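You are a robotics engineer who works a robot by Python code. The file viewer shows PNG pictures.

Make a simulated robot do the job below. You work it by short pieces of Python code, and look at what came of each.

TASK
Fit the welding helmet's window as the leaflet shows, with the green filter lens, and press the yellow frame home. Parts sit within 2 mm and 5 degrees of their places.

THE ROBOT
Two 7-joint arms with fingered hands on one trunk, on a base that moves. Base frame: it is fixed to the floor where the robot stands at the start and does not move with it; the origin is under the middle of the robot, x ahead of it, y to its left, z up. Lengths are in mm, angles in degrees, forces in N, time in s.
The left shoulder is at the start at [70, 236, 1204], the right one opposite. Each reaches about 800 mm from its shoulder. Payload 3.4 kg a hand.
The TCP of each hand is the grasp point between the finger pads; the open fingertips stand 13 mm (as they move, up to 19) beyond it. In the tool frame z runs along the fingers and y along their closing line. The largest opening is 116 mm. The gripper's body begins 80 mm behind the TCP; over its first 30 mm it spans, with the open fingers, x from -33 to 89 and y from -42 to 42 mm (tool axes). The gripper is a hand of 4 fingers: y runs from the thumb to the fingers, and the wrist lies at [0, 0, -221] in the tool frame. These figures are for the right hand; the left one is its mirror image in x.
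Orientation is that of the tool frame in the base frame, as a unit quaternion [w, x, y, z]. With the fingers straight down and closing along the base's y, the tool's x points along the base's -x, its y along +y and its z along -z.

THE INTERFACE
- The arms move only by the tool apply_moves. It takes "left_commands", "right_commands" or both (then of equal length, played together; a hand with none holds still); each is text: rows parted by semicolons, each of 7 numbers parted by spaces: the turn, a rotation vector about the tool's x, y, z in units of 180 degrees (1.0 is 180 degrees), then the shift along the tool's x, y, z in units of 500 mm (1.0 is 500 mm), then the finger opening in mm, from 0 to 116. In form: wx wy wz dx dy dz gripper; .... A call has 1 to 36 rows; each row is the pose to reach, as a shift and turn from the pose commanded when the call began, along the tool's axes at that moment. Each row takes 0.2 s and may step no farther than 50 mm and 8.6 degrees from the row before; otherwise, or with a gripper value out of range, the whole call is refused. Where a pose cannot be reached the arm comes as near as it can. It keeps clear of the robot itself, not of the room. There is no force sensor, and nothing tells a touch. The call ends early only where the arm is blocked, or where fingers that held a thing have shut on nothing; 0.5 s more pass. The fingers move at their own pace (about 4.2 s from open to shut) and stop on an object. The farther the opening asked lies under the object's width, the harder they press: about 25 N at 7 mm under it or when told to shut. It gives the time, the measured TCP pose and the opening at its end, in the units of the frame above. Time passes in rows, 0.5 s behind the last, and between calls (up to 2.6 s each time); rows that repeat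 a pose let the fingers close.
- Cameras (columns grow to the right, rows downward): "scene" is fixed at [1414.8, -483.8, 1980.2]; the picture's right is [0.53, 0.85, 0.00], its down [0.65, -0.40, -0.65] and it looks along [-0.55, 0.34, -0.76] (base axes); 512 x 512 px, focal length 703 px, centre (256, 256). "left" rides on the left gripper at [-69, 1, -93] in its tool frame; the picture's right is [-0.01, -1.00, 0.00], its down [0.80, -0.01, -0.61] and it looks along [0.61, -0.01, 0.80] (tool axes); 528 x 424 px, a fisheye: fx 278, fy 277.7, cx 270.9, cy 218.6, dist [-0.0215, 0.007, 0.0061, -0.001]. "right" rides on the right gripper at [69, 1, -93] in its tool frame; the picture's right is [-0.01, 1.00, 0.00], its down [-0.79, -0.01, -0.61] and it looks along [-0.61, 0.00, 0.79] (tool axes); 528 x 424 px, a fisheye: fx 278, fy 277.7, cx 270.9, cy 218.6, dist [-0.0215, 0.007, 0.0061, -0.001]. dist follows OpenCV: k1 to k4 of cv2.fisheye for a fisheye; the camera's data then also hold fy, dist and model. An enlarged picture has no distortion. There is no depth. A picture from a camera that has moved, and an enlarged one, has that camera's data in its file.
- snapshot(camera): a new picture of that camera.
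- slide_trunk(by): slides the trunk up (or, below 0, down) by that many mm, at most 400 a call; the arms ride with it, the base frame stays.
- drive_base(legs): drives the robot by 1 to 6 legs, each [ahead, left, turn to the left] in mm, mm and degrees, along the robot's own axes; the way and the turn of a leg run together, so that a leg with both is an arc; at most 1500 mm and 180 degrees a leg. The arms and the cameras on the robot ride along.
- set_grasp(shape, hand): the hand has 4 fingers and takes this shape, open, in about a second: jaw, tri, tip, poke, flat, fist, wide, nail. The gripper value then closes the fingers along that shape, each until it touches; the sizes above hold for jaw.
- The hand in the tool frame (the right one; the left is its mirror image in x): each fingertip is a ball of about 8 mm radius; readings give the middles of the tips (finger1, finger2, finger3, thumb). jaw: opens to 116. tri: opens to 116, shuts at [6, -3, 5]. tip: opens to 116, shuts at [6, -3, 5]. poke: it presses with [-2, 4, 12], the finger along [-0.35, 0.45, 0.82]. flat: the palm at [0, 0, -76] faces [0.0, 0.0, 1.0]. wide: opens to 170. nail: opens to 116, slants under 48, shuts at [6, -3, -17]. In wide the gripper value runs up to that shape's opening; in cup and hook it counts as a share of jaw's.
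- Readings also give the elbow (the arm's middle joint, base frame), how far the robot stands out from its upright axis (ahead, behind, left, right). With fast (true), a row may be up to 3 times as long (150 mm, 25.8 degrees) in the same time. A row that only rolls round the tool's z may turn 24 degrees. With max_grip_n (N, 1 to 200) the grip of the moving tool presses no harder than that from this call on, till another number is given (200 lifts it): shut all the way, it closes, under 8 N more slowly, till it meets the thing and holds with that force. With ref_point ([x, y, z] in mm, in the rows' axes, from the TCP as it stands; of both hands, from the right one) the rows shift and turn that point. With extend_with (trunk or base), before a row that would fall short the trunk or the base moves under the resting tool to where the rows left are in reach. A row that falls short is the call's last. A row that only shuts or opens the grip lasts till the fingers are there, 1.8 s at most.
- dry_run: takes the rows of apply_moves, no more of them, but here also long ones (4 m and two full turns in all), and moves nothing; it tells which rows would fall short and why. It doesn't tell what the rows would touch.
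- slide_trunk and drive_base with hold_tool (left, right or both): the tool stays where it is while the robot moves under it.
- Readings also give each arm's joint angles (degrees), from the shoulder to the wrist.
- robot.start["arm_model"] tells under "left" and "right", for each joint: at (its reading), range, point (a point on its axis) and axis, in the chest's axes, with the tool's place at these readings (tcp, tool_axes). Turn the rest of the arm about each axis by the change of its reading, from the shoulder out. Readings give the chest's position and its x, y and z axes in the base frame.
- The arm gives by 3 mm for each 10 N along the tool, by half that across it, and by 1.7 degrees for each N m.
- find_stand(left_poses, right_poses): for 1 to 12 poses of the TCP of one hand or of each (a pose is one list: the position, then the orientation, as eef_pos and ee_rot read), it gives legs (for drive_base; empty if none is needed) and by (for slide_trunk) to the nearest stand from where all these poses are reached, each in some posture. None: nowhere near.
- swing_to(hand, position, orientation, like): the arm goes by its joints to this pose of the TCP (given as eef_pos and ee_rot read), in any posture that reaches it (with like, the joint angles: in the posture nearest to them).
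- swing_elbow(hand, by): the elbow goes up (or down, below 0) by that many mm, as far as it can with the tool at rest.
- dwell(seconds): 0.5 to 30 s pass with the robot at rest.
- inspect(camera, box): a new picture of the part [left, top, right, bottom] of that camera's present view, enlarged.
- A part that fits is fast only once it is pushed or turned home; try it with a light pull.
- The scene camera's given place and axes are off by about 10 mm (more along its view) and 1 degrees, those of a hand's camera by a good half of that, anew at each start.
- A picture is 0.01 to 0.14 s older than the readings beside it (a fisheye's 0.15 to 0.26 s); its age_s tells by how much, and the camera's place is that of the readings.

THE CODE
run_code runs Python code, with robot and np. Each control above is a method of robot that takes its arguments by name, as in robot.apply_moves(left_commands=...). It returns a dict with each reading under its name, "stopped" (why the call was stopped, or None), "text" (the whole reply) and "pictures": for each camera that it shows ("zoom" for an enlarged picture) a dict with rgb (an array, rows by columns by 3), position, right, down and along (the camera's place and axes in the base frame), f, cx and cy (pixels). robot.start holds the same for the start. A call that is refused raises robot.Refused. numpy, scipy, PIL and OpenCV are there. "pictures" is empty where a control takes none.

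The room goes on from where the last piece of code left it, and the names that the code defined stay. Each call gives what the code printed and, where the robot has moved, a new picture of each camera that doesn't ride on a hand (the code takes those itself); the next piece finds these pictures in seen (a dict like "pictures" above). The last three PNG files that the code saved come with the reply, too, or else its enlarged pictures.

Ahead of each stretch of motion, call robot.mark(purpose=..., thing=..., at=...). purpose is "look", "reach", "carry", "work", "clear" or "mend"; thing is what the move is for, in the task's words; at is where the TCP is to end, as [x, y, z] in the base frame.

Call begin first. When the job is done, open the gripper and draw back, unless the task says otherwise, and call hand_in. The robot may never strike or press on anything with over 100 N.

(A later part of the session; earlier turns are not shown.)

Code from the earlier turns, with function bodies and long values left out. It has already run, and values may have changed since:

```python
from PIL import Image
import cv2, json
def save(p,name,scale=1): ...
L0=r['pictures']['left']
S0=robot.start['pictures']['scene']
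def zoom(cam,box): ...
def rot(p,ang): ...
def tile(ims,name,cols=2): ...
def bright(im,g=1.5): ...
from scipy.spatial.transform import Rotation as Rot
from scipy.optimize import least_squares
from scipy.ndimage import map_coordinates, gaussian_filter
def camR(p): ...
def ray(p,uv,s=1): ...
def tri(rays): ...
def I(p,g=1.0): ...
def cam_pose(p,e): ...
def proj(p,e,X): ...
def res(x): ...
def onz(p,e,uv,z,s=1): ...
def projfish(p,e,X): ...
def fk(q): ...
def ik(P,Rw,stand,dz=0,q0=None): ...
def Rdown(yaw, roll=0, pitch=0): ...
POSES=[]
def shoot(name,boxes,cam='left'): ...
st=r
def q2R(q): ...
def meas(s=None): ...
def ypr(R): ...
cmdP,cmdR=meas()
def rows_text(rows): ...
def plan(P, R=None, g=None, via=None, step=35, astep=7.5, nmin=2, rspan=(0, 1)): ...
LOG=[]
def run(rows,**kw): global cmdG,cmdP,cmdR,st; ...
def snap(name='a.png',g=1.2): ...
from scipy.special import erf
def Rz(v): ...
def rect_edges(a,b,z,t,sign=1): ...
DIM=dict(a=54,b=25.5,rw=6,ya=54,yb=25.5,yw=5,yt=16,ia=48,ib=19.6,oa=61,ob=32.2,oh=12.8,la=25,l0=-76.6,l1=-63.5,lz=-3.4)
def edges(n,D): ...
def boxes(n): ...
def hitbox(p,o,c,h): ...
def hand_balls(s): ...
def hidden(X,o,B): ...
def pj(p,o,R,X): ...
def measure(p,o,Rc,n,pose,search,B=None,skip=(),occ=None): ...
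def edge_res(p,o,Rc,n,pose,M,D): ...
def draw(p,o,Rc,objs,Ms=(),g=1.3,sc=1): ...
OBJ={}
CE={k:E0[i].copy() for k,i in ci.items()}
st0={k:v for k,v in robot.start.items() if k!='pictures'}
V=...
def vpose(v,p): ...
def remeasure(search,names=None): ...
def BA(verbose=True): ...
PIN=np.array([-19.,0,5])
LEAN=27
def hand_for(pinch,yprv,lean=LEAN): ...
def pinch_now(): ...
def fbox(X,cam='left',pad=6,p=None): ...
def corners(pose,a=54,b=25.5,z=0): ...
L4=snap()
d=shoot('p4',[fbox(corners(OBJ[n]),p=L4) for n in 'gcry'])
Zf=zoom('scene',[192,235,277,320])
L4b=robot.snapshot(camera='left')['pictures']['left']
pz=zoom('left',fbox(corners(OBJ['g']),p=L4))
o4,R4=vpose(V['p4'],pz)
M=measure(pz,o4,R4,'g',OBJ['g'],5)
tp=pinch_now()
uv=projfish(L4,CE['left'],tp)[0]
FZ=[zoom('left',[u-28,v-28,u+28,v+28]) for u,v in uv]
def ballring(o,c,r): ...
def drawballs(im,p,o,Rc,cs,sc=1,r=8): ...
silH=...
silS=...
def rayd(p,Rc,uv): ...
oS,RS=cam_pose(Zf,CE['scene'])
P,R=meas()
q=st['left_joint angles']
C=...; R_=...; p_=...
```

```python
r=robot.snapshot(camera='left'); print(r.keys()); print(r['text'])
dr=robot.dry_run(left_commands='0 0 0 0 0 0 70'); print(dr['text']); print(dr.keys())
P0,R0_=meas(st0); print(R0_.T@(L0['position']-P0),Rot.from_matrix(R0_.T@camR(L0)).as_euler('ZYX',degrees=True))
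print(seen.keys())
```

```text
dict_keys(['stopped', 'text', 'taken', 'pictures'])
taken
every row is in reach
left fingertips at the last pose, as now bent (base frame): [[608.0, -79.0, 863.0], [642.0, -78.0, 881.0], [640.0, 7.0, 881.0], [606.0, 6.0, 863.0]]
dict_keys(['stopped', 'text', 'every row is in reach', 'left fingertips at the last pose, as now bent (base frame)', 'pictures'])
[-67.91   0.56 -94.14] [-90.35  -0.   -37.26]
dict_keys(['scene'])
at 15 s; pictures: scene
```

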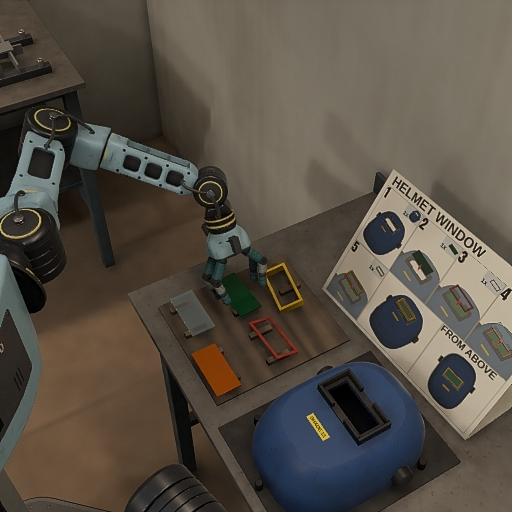

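```python
MNT_P=np.array([-69.2,1.0,-92.8]); MNT_R=Rz([-90.48,0,-37.35])
def rebase(v,cmd=None):
    if v.get('rebased'): return
    P,R=meas(v['st']); p=v['items'][0][0]; Rc=camR(p)@MNT_R.T
    Rs=[R,Rc]; w=[1,1]
    if cmd is not None: Rs.append(cmd[1]); w.append(.5)
    Rm=Rot.from_matrix(Rs).mean(w).as_matrix()
    Ps=[P,p['position']-Rm@MNT_P]; w=[4,0.8]
    if cmd is not None: Ps.append(cmd[0]); w.append(2)
    Pm=np.average(Ps,0,w); v['tcp']=(Pm,Rm)
    for p,_ in v['items']:
        p['position']=Pm+Rm@MNT_P; p['right'],p['down'],p['along']=(Rm@MNT_R).T
    v['rebased']=True; v['e']=np.zeros(6)
rebase(V['L0']); rebase(V['p1']); rebase(V['p2']); rebase(V['p3'],LOG[0]); rebase(V['p4'],LOG[1])
V['R0']['sig']=[.1,1.2]
BA(False); BA()
o4,R4=vpose(V['p4'],V['p4']['items'][0][0]); oS,RS=cam_pose(Zf,CE['scene']); P,R=V['p4']['tcp']
for i in range(4):
    f=lambda x: np.r_[np.linalg.norm(np.cross(x[:3]-o4,rayd(FZ[i],R4,silH[i])),axis=1)-x[3],np.linalg.norm(np.cross(x[:3]-oS,rayd(Zf,RS,np.array(silS[i])/2)),axis=1)-x[3],(x[3]-8)*0.5]
    s=least_squares(f,np.r_[tp[i],8]); print(i,s.x,R.T@(s.x[:3]-P),st['left_fingertips'][i])
print(R.T@(o4-P),P,cmdP)
```

```text
scene [ 1.34  0.03 -0.18 -4.66 -1.92  4.3 ] [0.04 0.06 0.06 1.23 1.24 1.72]
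right [ 0.61  0.04 -0.68  4.08 -1.3  -0.3 ] [0.1  0.12 0.12 1.32 1.33 1.66]
left [ 0.62  0.12 -0.11  0.16  1.98  1.96] [0.05 0.07 0.07 0.33 0.83 0.91]
S [ 0.  0. -0. -0. -0.  0.] [('g', 30, 0.13), ('c', 32, 0.19), ('o', 32, 0.1), ('r', 60, 0.17), ('y', 67, 0.15), ('h', 67, 0.06)]
R0 [ 0.02  0.   -0.03  0.37 -0.12 -0.01] [('g', 32, 0.09), ('c', 32, 0.08), ('o', 32, 0.1), ('r', 58, 0.13), ('h', 58, 0.1)]
L0 [-0.1  -0.04 -0.03  0.35 -0.44 -0.06] [('g', 27, 0.12), ('c', 31, 0.27), ('o', 32, 0.11), ('r', 60, 0.15), ('y', 72, 0.06)]
p1 [-0.1   0.07  0.03 -0.74 -0.38  0.12] [('g', 27, 0.38), ('c', 32, 0.13), ('o', 32, 0.2), ('y', 29, 0.14), ('r', 34, 0.22)]
p2 [ 0.04 -0.   -0.02  0.26 -0.02 -0.36] [('h', 62, 0.09), ('y', 23, 0.08), ('o', 28, 0.4), ('h', 12, 0.11)]
p3 [-0.17 -0.    0.04  0.34 -1.01  1.41] [('g', 31, 0.39), ('c', 28, 0.18), ('r', 56, 0.16), ('y', 49, 0.08)]
p4 [ 0.36 -0.01 -0.03 -0.46  1.31 -1.07] [('g', 32, 0.25), ('c', 26, 0.19), ('r', 60, 0.14), ('y', 49, 0.11)]
g [608.78 -35.31 838.01   1.38  -0.01  -0.  ] [0.34 0.32 1.15 0.08 0.03 0.03]
c [ 601.36 -137.86  836.48   -1.87   -0.02   -0.  ] [0.35 0.33 1.15 0.08 0.03 0.03]
o [ 745.73 -163.39  838.01   -1.9     0.01    0.01] [0.32 0.31 1.15 0.08 0.03 0.03]
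r [738.06 -29.26 835.66  -0.66  -4.88 -12.62] [0.3  0.29 1.15 0.07 0.04 0.08]
y [644.7   51.81 845.47 -12.25  -0.06  15.26] [0.35 0.33 1.15 0.08 0.05 0.09]
h [986.99 -32.04 935.72  -1.86  -0.01   0.01] [0.37 0.41 1.16 0.08 0.03 0.03]
{'a': 53.89, 'b': 25.44, 'rw': 6.0, 'ya': 54.04, 'yb': 25.56, 'yw': 5.07, 'yt': 15.89, 'ia': 47.94, 'ib': 19.96, 'oa': 60.78, 'ob': 32.28, 'oh': 12.95, 'la': 25.02, 'l0': -76.52, 'l1': -63.48, 'lz': -3.84}
0 [610.08 -79.19 862.41   8.  ] [-18.48  43.13   6.78] [-19.5, 42.8, 4.5]
1 [643.14 -77.73 878.87   7.71] [18.47 42.57  7.07] [19.4, 42.4, 4.4]
2 [640.43   7.22 879.47   8.13] [ 18.38 -42.42   6.3 ] [18.9, -43.3, 5.2]
3 [607.56   6.14 862.48   7.95] [-18.63 -42.24   6.56] [-18.9, -43.1, 5.2]
[-66.04   1.28 -94.09] [622.33 -35.7  876.79] [622.4  -35.86 876.39]
at 15 s; pictures: none, as the robot has not moved
```

```python
ballmid=(np.array([610.08,-79.19,862.41])+np.array([607.56,6.14,862.48]))/2
PIN_CAM=R4.T@(ballmid-o4); print(PIN_CAM)
CAM_R=MNT_R@Rot.from_rotvec(np.radians(CE['left'][:3])).as_matrix()   # camera axes in the tool
print('seen tool',ypr(R4@CAM_R.T))
dv=OBJ['g'][:3]+[0,0,-1.2]-ballmid; print(dv)
rows=plan(cmdP+dv,cmdR,62,step=9)
rows+=[(rows[-1][0],rows[-1][1],45)]*2
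r=run(rows)
def fit_obj(p,o,Rc,n,pose,B=None,searches=(14,4,2.5),occ=None,extra=(),sig=(5,5,5,5,5,5),skip=()):
    pose0=np.array(pose,float); pose=pose0.copy(); vs=[(p,o,Rc,B,occ)]+list(extra)
    for s_ in searches:
        Ms=[measure(a,b,c,n,pose,s_,Bb,occ=oc,skip=skip) for a,b,c,Bb,oc in vs]
        f=lambda x: np.concatenate([edge_res(a,b,c,n,x,M,DIM) for (a,b,c,_,_),M in zip(vs,Ms) if len(M)]+[(x-pose0)/np.array(sig)*0.4])
        pose=least_squares(f,pose,loss='soft_l1',f_scale=0.5).x
        s=least_squares(f,pose,loss='cauchy',f_scale=0.7); pose=s.x
    return pose,Ms,round(float(np.median(abs(s.fun))),2)
def fit_cam(items,o0,R0_,B=None,searches=(14,4,2.5),occ=None,skip=(),sig=(1,3)):
    x=np.zeros(6); cp=lambda x:(o0+R0_@x[3:],R0_@Rot.from_rotvec(np.radians(x[:3])).as_matrix())
    for s_ in searches:
        Ms=[measure(p,*cp(x),n,OBJ[n],s_,B,occ=occ,skip=skip if n=='h' else ()) for p,n in items]
        f=lambda x: np.concatenate([edge_res(p,*cp(x),n,OBJ[n],M,DIM) for (p,n),M in zip(items,Ms) if len(M)]+[x/np.repeat(sig,3)*0.4])
        x=least_squares(f,x,loss='soft_l1',f_scale=0.5).x
        s=least_squares(f,x,loss='cauchy',f_scale=0.7); x=s.x
    return (*cp(x),Ms,round(float(np.median(abs(s.fun))),2))
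CAMOFF=(LOG[1][1].T@(o4-LOG[1][0]), LOG[1][1].T@R4)
def cam_guess(): return cmdP+cmdR@CAMOFF[0], cmdR@CAMOFF[1]
L5=snap(); B=hand_balls(st)
pics=[zoom('left',fbox(corners(OBJ[n]),p=L5)) for n in 'ryg']
o5,R5,Ms,e=fit_cam(list(zip(pics,'ry')),*cam_guess(),B); print('pinch',o5+R5@PIN_CAM,ypr(R5@CAM_R.T),e)
Z=zoom('scene',[196,248,281,333])
pg,Mg,e=fit_obj(pics[2],o5,R5,'g',OBJ['g'],B,extra=[(Z,oS,RS,B,None)]); print(pg,e)
draw(Z,oS,RS,[],Mg[1:],1.9,2).save('b.png')
```

```text
[  0.28 -21.51 109.3 ]
seen tool [  1.57 -26.54  -0.08]
[ -0.04   1.22 -25.64]
t 17.5 stopped None | cmd [622.36 -34.64 850.75] [  1.42 -27.    -0.  ] | meas [621.  -35.5 851. ] [  1.53 -26.82  -0.01] gap 43.2
 tips [[-19.7, 32.1, 5.5], [18.6, 24.5, 4.4], [18.9, -24.5, 4.4], [-18.8, -31.4, 5.2]] q [91.2, 112.3, -118.5, 103.3, -69.8, 49.1, 23.7] chest [739.7, -613.6, 1203.8]
pinch [607.62 -35.7  834.87] [  1.61 -27.12   0.18] 0.12
[608.89 -35.95 837.88   1.69  -0.28  -0.12] 0.14
at 18 s; pictures: scene, a.png, b.png
```

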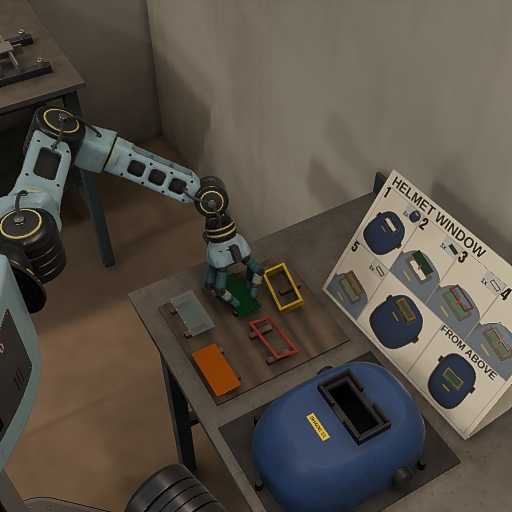

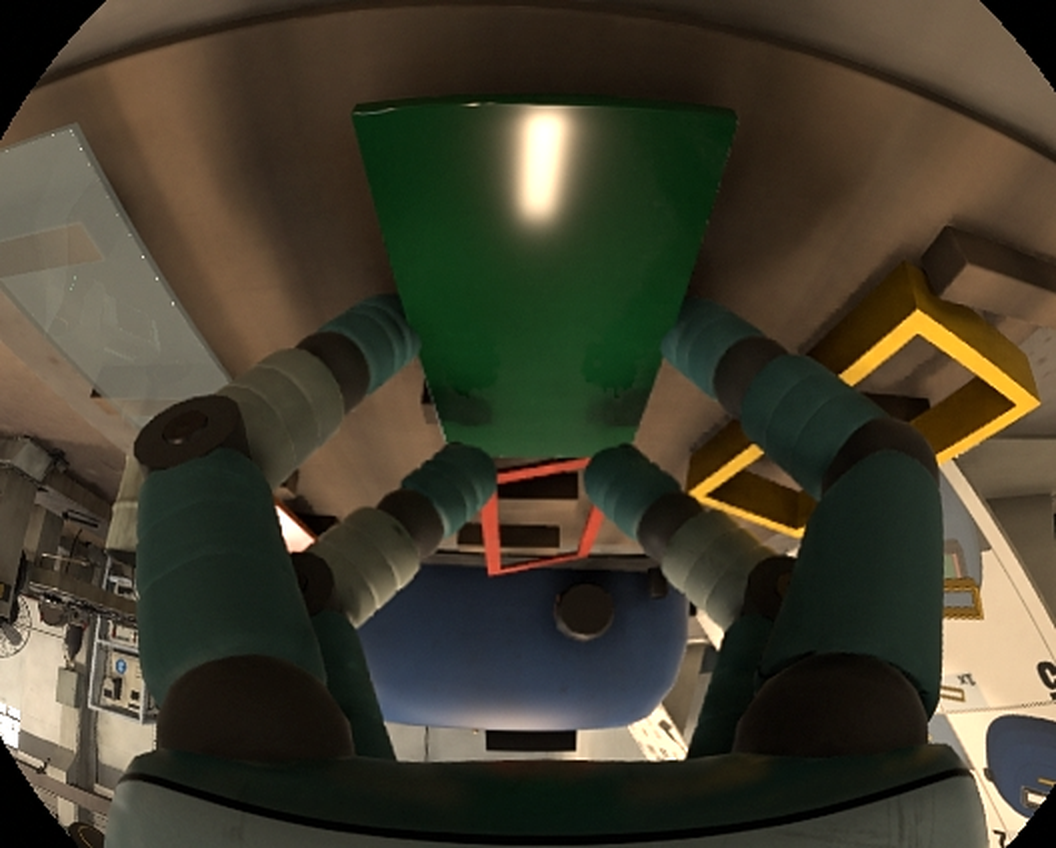

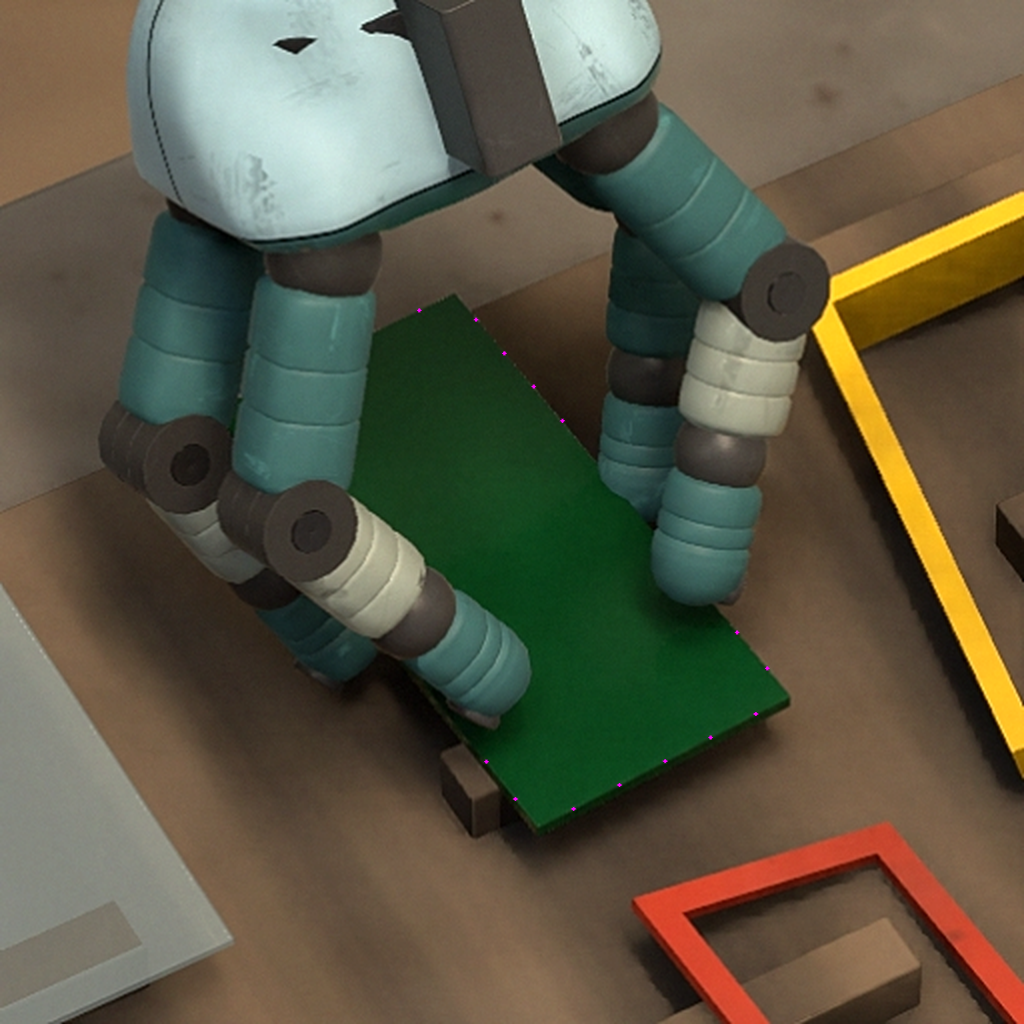

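```python
def rel(o,Rc,pose): return Rc.T@(pose[:3]-o), Rc.T@Rz(pose[3:])
def unrel(o,Rc,h): return np.r_[o+Rc@h[0],Rot.from_matrix(Rc@h[1]).as_euler('ZYX',degrees=True)]
HELD=rel(o5,R5,pg); CAMOFF=(cmdR.T@(o5-cmdP), cmdR.T@R5)
robot.mark(purpose='carry',thing='green filter lens',at=[1001,-32,959])
r=run(plan(cmdP+[0,0,24],step=9))
def look(n,refs,sbox=None,show=True,skip=(),searches=(14,4,2.5)):
    global HELD,CAMOFF,LAST
    F=snap(); B=hand_balls(st); o,Rc=cam_guess(); g0=unrel(o,Rc,HELD)
    ph=zoom('left',fbox(np.r_[corners(g0),corners(g0,z=-16 if n=='y' else -3)],p=F,pad=10))
    g1,Mg,e1=fit_obj(ph,o,Rc,n,g0,B,searches=searches); h=rel(o,Rc,g1)
    def occ(X,oo,g=g1):
        Ro=Rz(g[3:]); t=8 if n=='y' else 1.5; return hitbox(Ro.T@(X-g[:3]),Ro.T@(oo-g[:3]),(0,0,-t),np.array([55.5,27,t+1]))
    pics=[zoom('left',fbox(corners(OBJ[k]) if k!='h' else np.r_[corners(OBJ[k],61,33,13),corners(OBJ[k],61,33,0),corners(OBJ[k]+[0,-70,-3,0,0,0],25,7)],p=F)) for k in refs]
    o2,R2,Ms,e2=fit_cam(list(zip(pics,refs)),o,Rc,B,occ=occ,skip=skip)
    g2=unrel(o2,R2,h); print('in-hand change',g1-g0,e1,len(Mg[0])); print('pinch',o2+R2@PIN_CAM,ypr(R2@CAM_R.T),'guess',o+Rc@PIN_CAM,e2,[len(M) for M in Ms]); print('part',g2)
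    c=proj(S0,CE['scene'],g2[:3])[0]; Z=zoom('scene',[c[0]-43,c[1]-46,c[0]+43,c[1]+40])
    g3,M3,e3=fit_obj(ph,o2,R2,n,g2,B,extra=[(Z,oS,RS,B,None)],searches=(8,3)); print('part, both cameras',g3,e3,len(M3[1]))
    HELD=h; CAMOFF=(cmdR.T@(o2-cmdP), cmdR.T@R2); LAST=dict(o=o2,R=R2,ph=ph,pics=pics,Z=Z,g=g2,g3=g3,B=B)
    tile([draw(ph,o2,R2,[(n,g2)],Mg)]+[draw(p,o2,R2,[(k,OBJ[k])],[M]) for p,k,M in zip(pics,refs,Ms)],'b.png',2)
    draw(Z,oS,RS,[(n,g2)],M3[1:],1.9,2).save('c.png')
    return g2,g3
g2,g3=look('g','ry')
```

```text
t 19.0 stopped None | cmd [622.36 -34.64 874.75] [  1.42 -27.    -0.  ] | meas [622.1 -35.3 874.6] [  1.53 -26.82  -0.01] gap 43.9
 tips [[-18.9, 33.3, 5.0], [19.0, 27.3, 4.6], [18.8, -27.2, 3.4], [-18.8, -31.4, 5.2]] q [91.2, 114.6, -113.6, 105.6, -71.1, 53.6, 26.1] chest [740.0, -614.7, 1201.0]
in-hand change [-1.23 -0.7  -0.19 -0.05  2.56  0.38] 0.17 28
pinch [607.59 -35.64 858.18] [  1.59 -27.08   0.18] guess [607.62 -35.7  858.87] 0.11 [36, 43]
part [607.62 -36.58 861.01   1.62   2.33   0.27]
part, both cameras [607.66 -36.47 860.96   1.87   2.31   0.52] 0.33 15
at 19 s; pictures: scene, a.png, b.png, c.png
```

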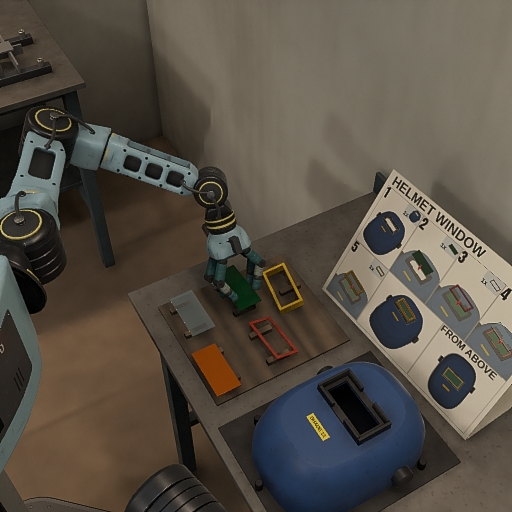

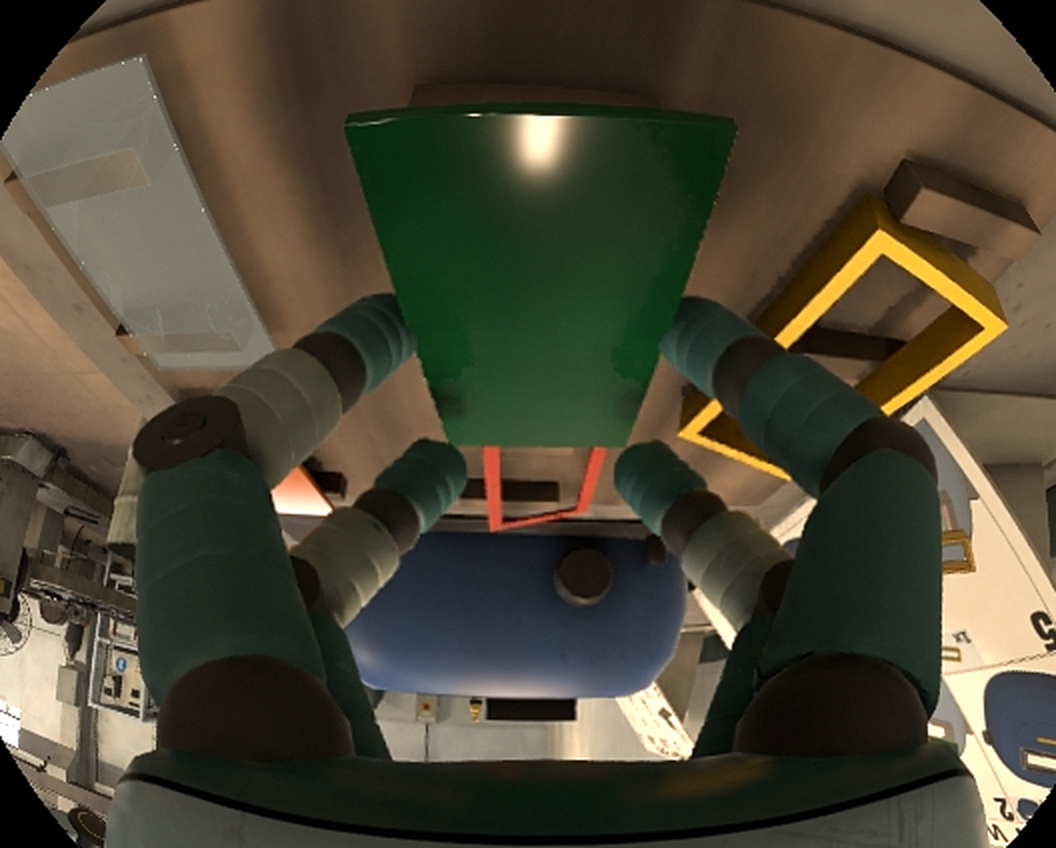

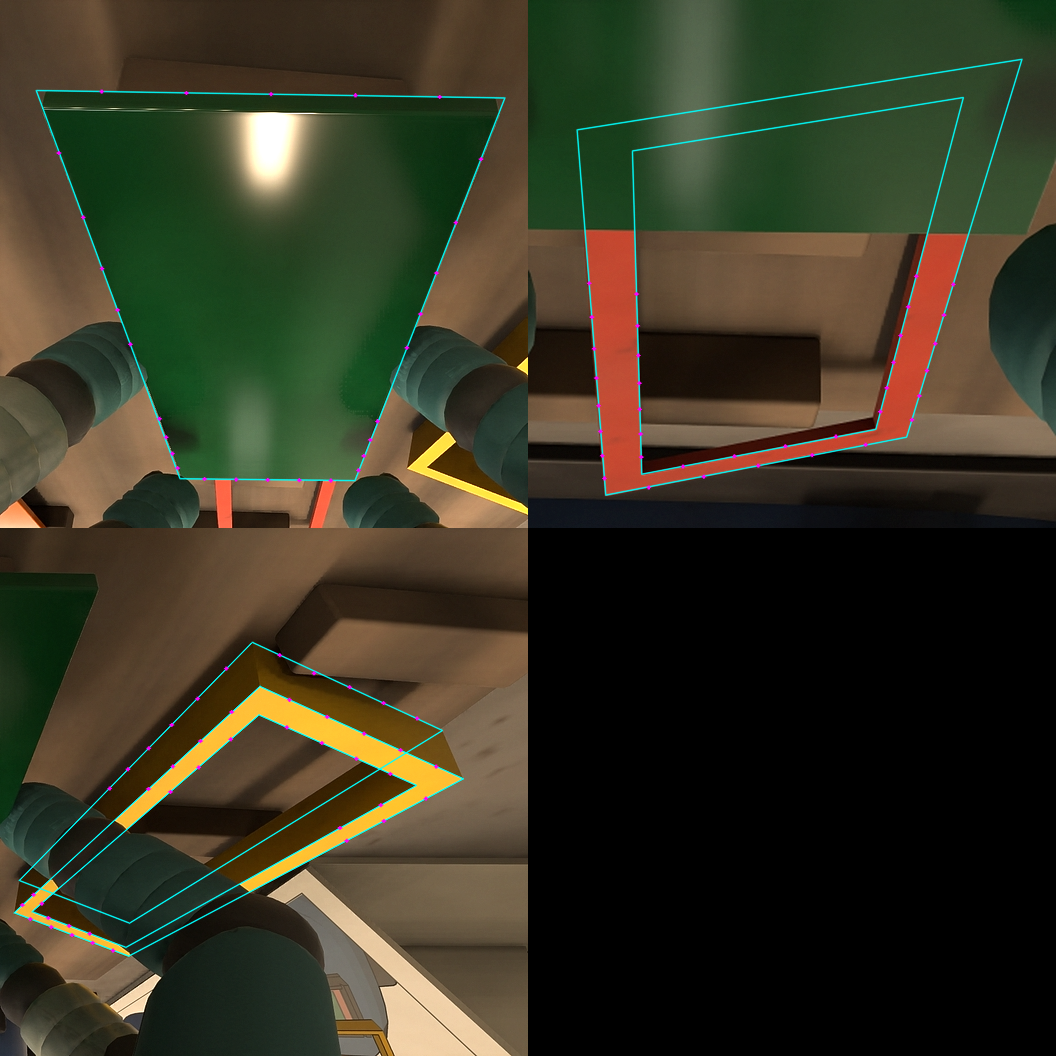

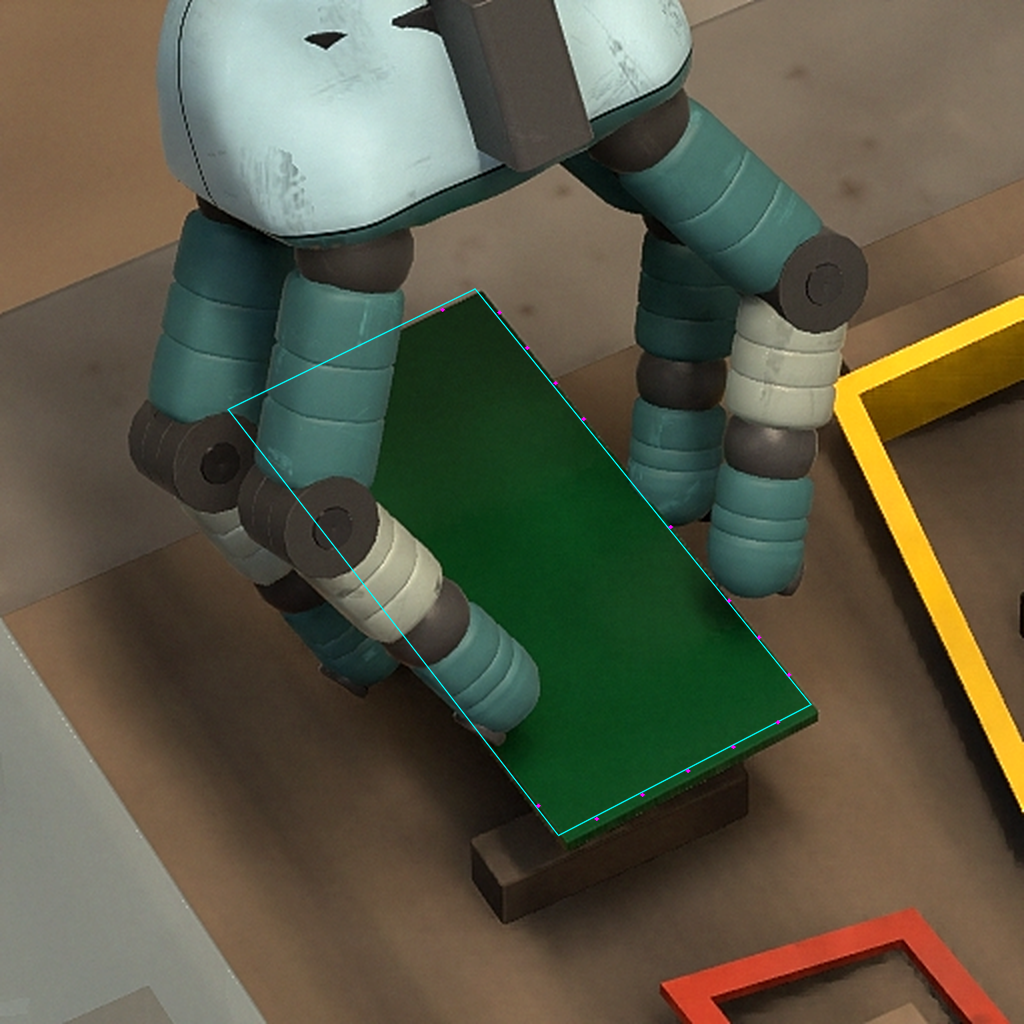

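```python
def measure(p,o,Rc,n,pose,search,B=None,skip=(),occ=None):
    im=p['rgb'].astype(float); H,W=im.shape[:2]; Ro=Rz(pose[3:]); out=[]; ol=Ro.T@(o-pose[:3])
    for ei,(a,b,nn,t) in enumerate(edges(n,DIM)):
        if ei in skip: continue
        a,b,nn=map(np.array,(a,b,nn)); L=np.linalg.norm(b-a); K=max(1,int(L/7))
        for u in (2.5+(np.arange(K)+.5)*(L-5)/K)/L:
            pl=a+(b-a)*u; facing=(ol-pl)@nn>0
            if t<0 and (ol-pl)@nn/np.linalg.norm(ol-pl)<0.12: continue
            if pl[2]<5 and any(hitbox(pl,ol,c,np.array(h)) for c,h in boxes(n)): continue
            X=pose[:3]+Ro@pl; e=Ro@(b-a)/L
            if (X-o)@Rc[:,2]<10: continue
            if B is not None and (hidden(X+2*e,o,B) or hidden(X-2*e,o,B)): continue
            if occ is not None and (occ(X+2*e,o) or occ(X-2*e,o)): continue
            q=pj(p,o,Rc,[X,X+e*2.5,X+Ro@nn,X-Ro[:,2]*max(t,0)])
            tv=q[1]-q[0]; nv=np.array([-tv[1],tv[0]])/np.linalg.norm(tv)
            if nv@(q[2]-q[0])<0: nv=-nv
            w=max(0,nv@(q[3]-q[0])) if facing else 0; sh=0
            if w>9 and n in 'gco': sh=w; w=0
            if w>9 and n!='r': w=0
            s=np.arange(-search-4,search+w+4.01,0.5); g=q[0]+(s+sh)[:,None,None]*nv+np.linspace(-1,1,11)[None,:,None]*tv-0.5
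            if g.min()<0 or g[...,0].max()>W-1 or g[...,1].max()>H-1: continue
            pr=np.stack([map_coordinates(im[...,c],[g[...,1],g[...,0]],order=1).mean(1) for c in range(3)],1)
            best=None
            for dl in np.arange(-search,search+.01,0.2 if search<6 else 1):
                m=(s>dl-4)&(s<dl+w+4); x=s[m]-dl; y=pr[m]
                f1=.5*(1-erf(x/1.0)); f2=.5*(1-erf((x-w)/1.0))
                tot=((y-y.mean(0))**2).sum()
                for k in ((1,) if w<0.3 else (0.2,0.45,0.7,1)):
                    A=np.stack([f1+k*(f2-f1),1-f2],1); co=np.linalg.solve(A.T@A,A.T@y); rr=((y-A@co)**2).sum()
                    sc=(tot-2.5*rr)/len(x)
                    if best is None or sc>best[0]: best=(sc,dl,rr/tot)
            if best[0]>12 and abs(best[1])<search-0.15: out.append((ei,u,*(q[0]+best[1]*nv),best[1]))
    return np.array(out).reshape(-1,5)
g2,g3=look('g','ry',searches=(24,8,3))
```

```text
in-hand change [ 1.75  0.1  -0.34  0.1   0.46  0.08] 0.17 39
pinch [607.6  -35.6  858.17] [  1.59 -27.08   0.17] guess [607.59 -35.64 858.18] 0.1 [50, 55]
part [609.39 -36.45 860.65   1.7    2.78   0.33]
part, both cameras [609.27 -36.42 860.78   1.8    2.83   0.48] 0.24 24
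at 19 s; pictures: a.png, b.png, c.png
```

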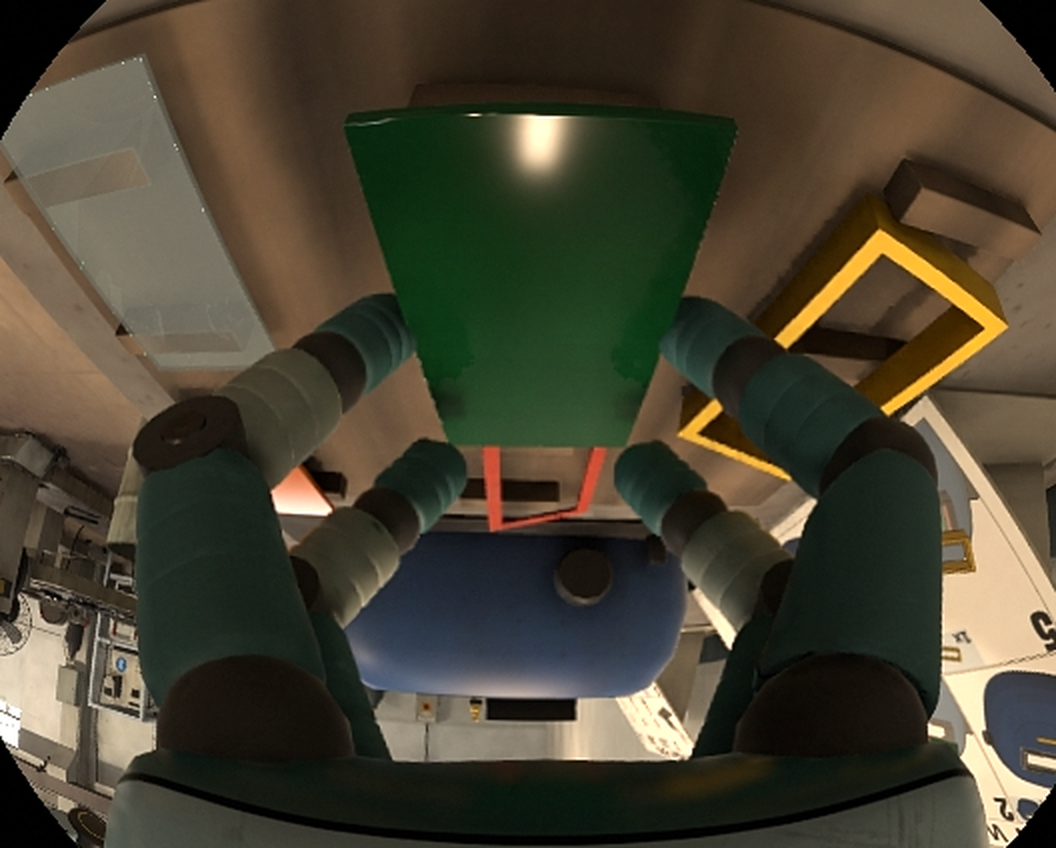

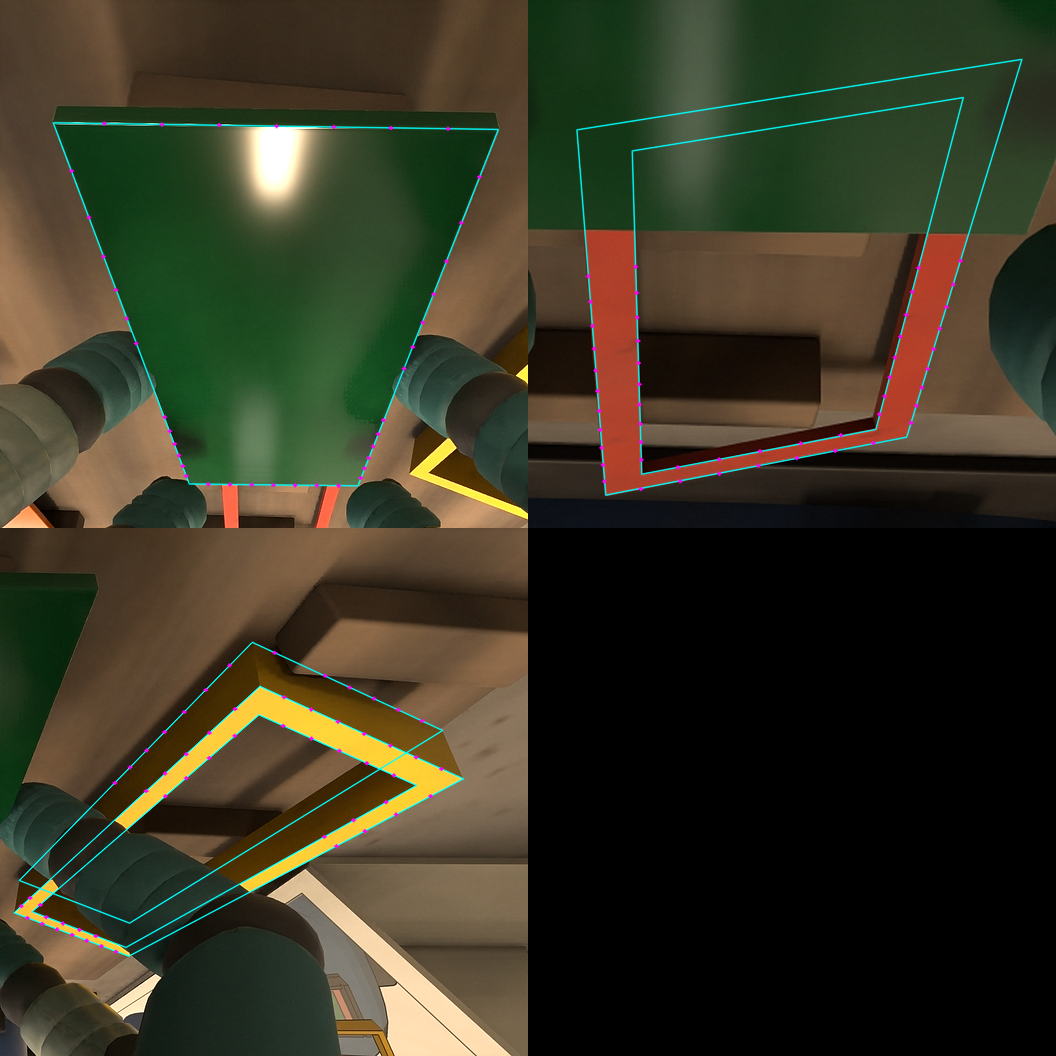

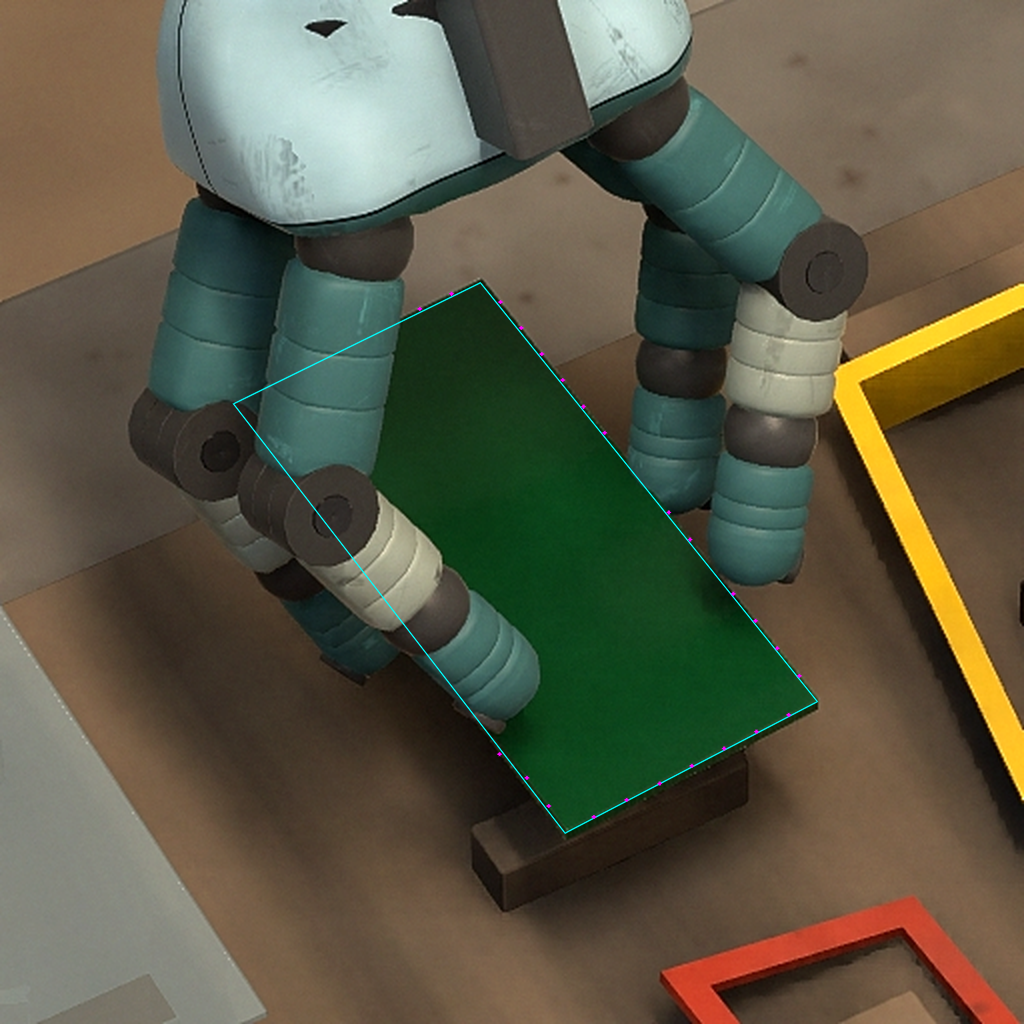

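```python
def hand_for_part(tp_,h=None):
    h=HELD if h is None else h
    Rc=Rz(tp_[3:])@h[1].T; o=tp_[:3]-Rc@h[0]
    R=Rc@CAMOFF[1].T; return o-R@CAMOFF[0],R
H=OBJ['h'].copy(); H[4:]=0
P,R=hand_for_part(H+[0,0,40,0,0,0]); print(P,ypr(R))
rows=plan(P,R,via=[cmdP+[20,0,150],P+[-90,0,35]],step=36)
print(len(rows)); print(np.array([r_[0] for r_ in rows]).round(0).T)
dr=robot.dry_run(left_commands=rows_text(rows)); print(dr['text'])
if 'every row is in reach' in dr['text']:
    r=run(rows); g2,g3=look('g','h',searches=(30,8,3))
```

```text
[999.35 -30.93 990.42] [ -1.97 -29.79  -0.37]
15
[[ 624.  631.  649.  674.  703.  734.  766.  799.  833.  866.  900.  934.  967.  989.  999.]
 [ -35.  -35.  -34.  -34.  -34.  -33.  -33.  -33.  -32.  -32.  -32.  -31.  -31.  -31.  -31.]
 [ 886.  907.  936.  959.  976.  989.  998. 1004. 1008. 1009. 1009. 1005. 1000.  994.  990.]]
every row is in reach
left fingertips at the last pose, as now bent (base frame): [[983.0, -64.0, 977.0], [1016.0, -59.0, 996.0], [1018.0, -5.0, 997.0], [986.0, 0.0, 977.0]]
t 22.6 stopped None | cmd [999.35 -30.93 990.42] [ -1.97 -29.79  -0.37] | meas [999.  -30.9 990.5] [ -2.06 -29.91  -0.28] gap 45.2
 tips [[-18.9, 33.3, 5.0], [19.1, 29.3, 4.7], [19.1, -28.4, 4.9], [-18.8, -31.4, 5.2]] q [92.6, 55.3, -96.7, 87.4, -79.1, 56.9, 71.5] chest [741.1, -613.4, 1203.1]
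in-hand change [ 0.03  0.09 -0.21 -0.02  1.41 -0.04] 0.15 34
pinch [985.84 -30.82 975.6 ] [ -2.11 -29.89  -0.16] guess [985.38 -31.1  973.14] 0.1 [28]
part [987.48 -31.68 977.96  -2.18   1.38   0.  ]
part, both cameras [987.53 -31.74 977.89  -2.25   1.38  -0.  ] 0.26 22
at 23 s; pictures: scene, a.png, b.png, c.png
```

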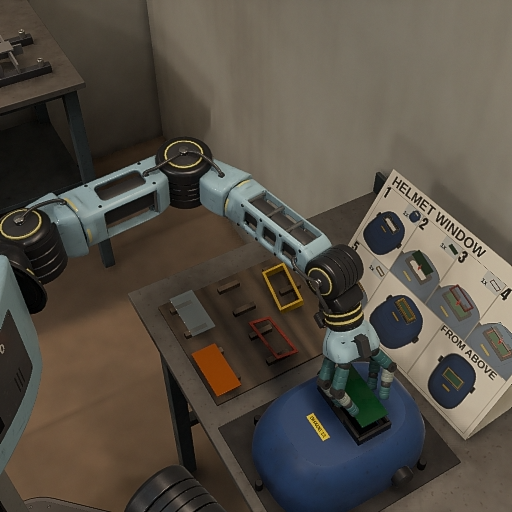

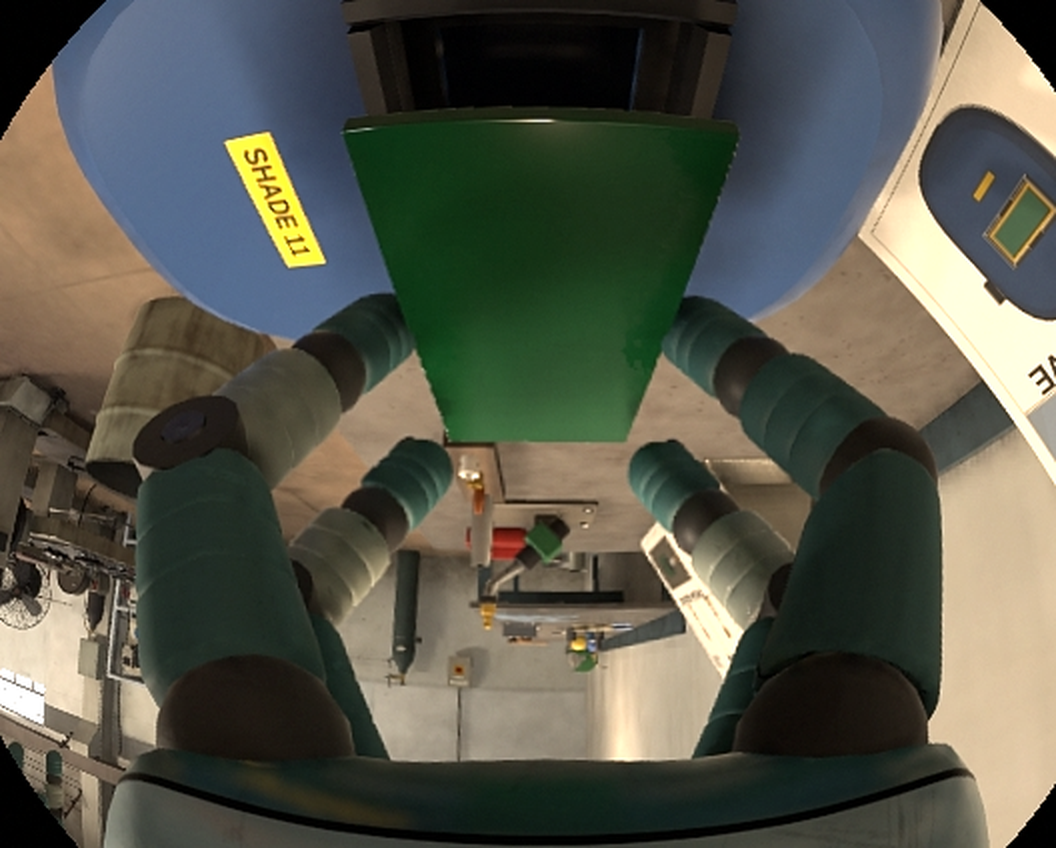

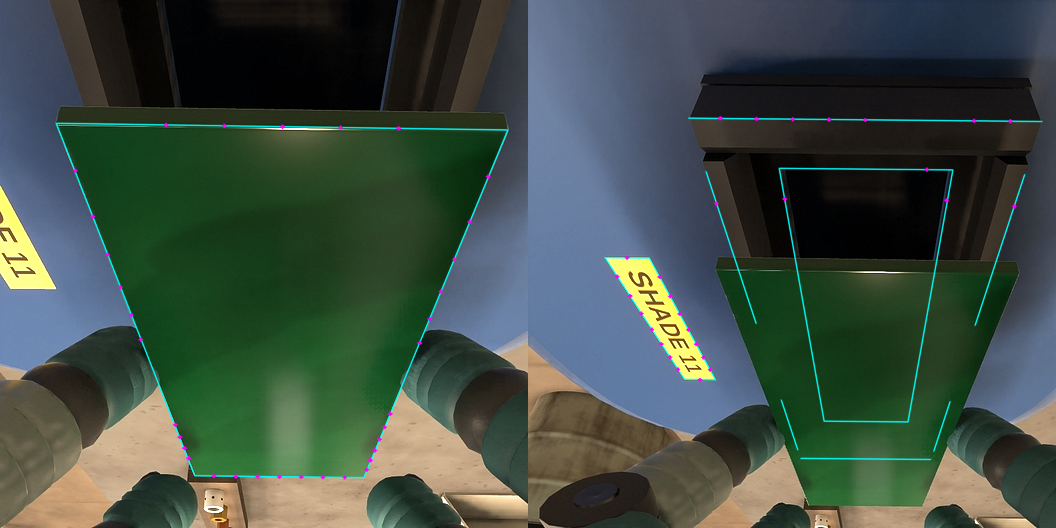

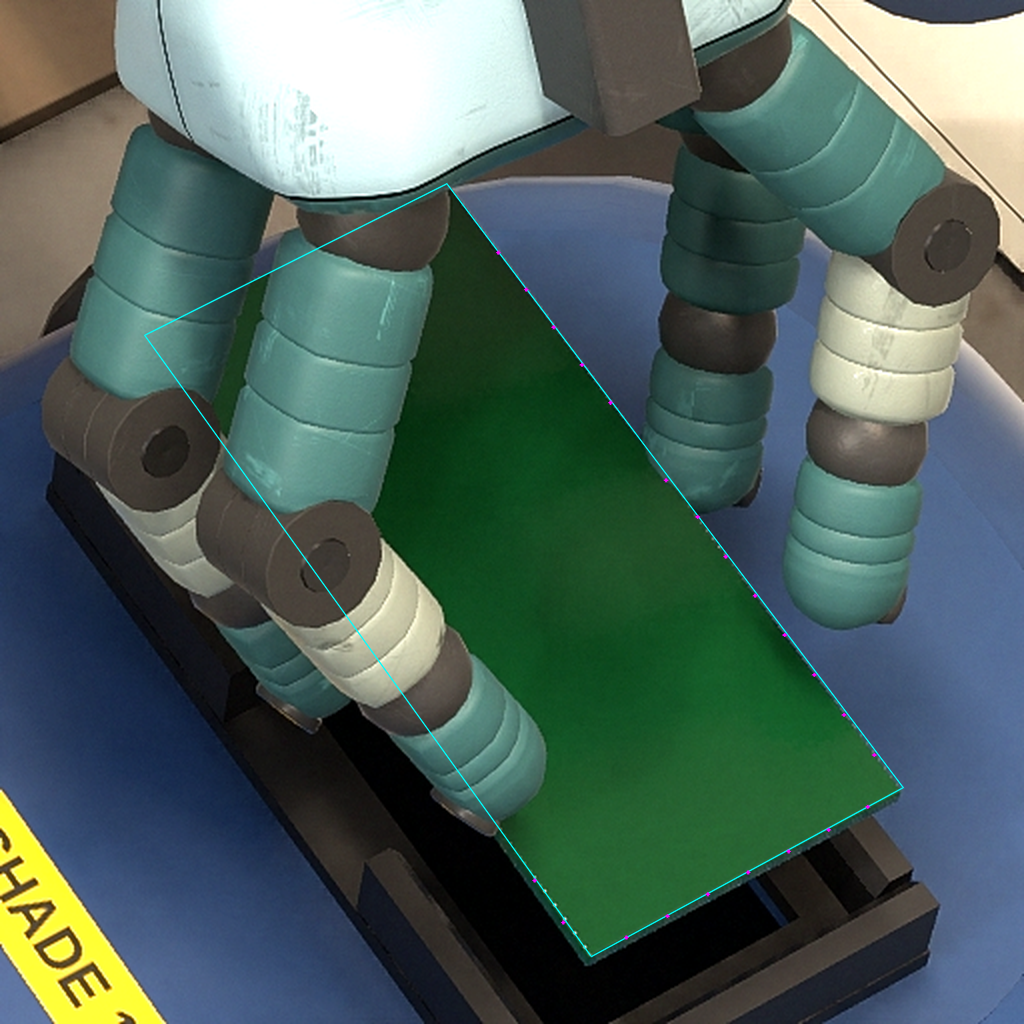

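```python
P,R=hand_for_part(H+[0,0,20,0,-0.4,0])
r=run(plan(P,R,step=9)); g2,g3=look('g','h',searches=(20,6,3))
```

```text
t 24.1 stopped None | cmd [998.47 -31.21 968.54] [ -1.64 -31.57  -0.38] | meas [999.4 -31.1 969.5] [ -1.56 -31.58  -0.39] gap 45.2
 tips [[-18.9, 33.3, 5.0], [19.1, 29.3, 4.7], [19.1, -28.4, 4.9], [-18.8, -31.4, 5.2]] q [89.7, 56.3, -97.1, 88.4, -80.1, 52.3, 71.4] chest [741.2, -613.3, 1203.1]
in-hand change [ 2.01 -0.03 -0.38  0.04  0.61  0.1 ] 0.25 31
pinch [986.37 -31.59 953.25] [ -1.49 -31.67  -0.26] guess [985.43 -31.19 953.31] 0.09 [40]
part [989.96 -32.45 955.29  -1.57   0.21   0.03]
part, both cameras [989.75 -32.29 955.48  -1.58   0.31  -0.25] 0.32 17
at 24 s; pictures: scene, a.png, b.png, c.png
```

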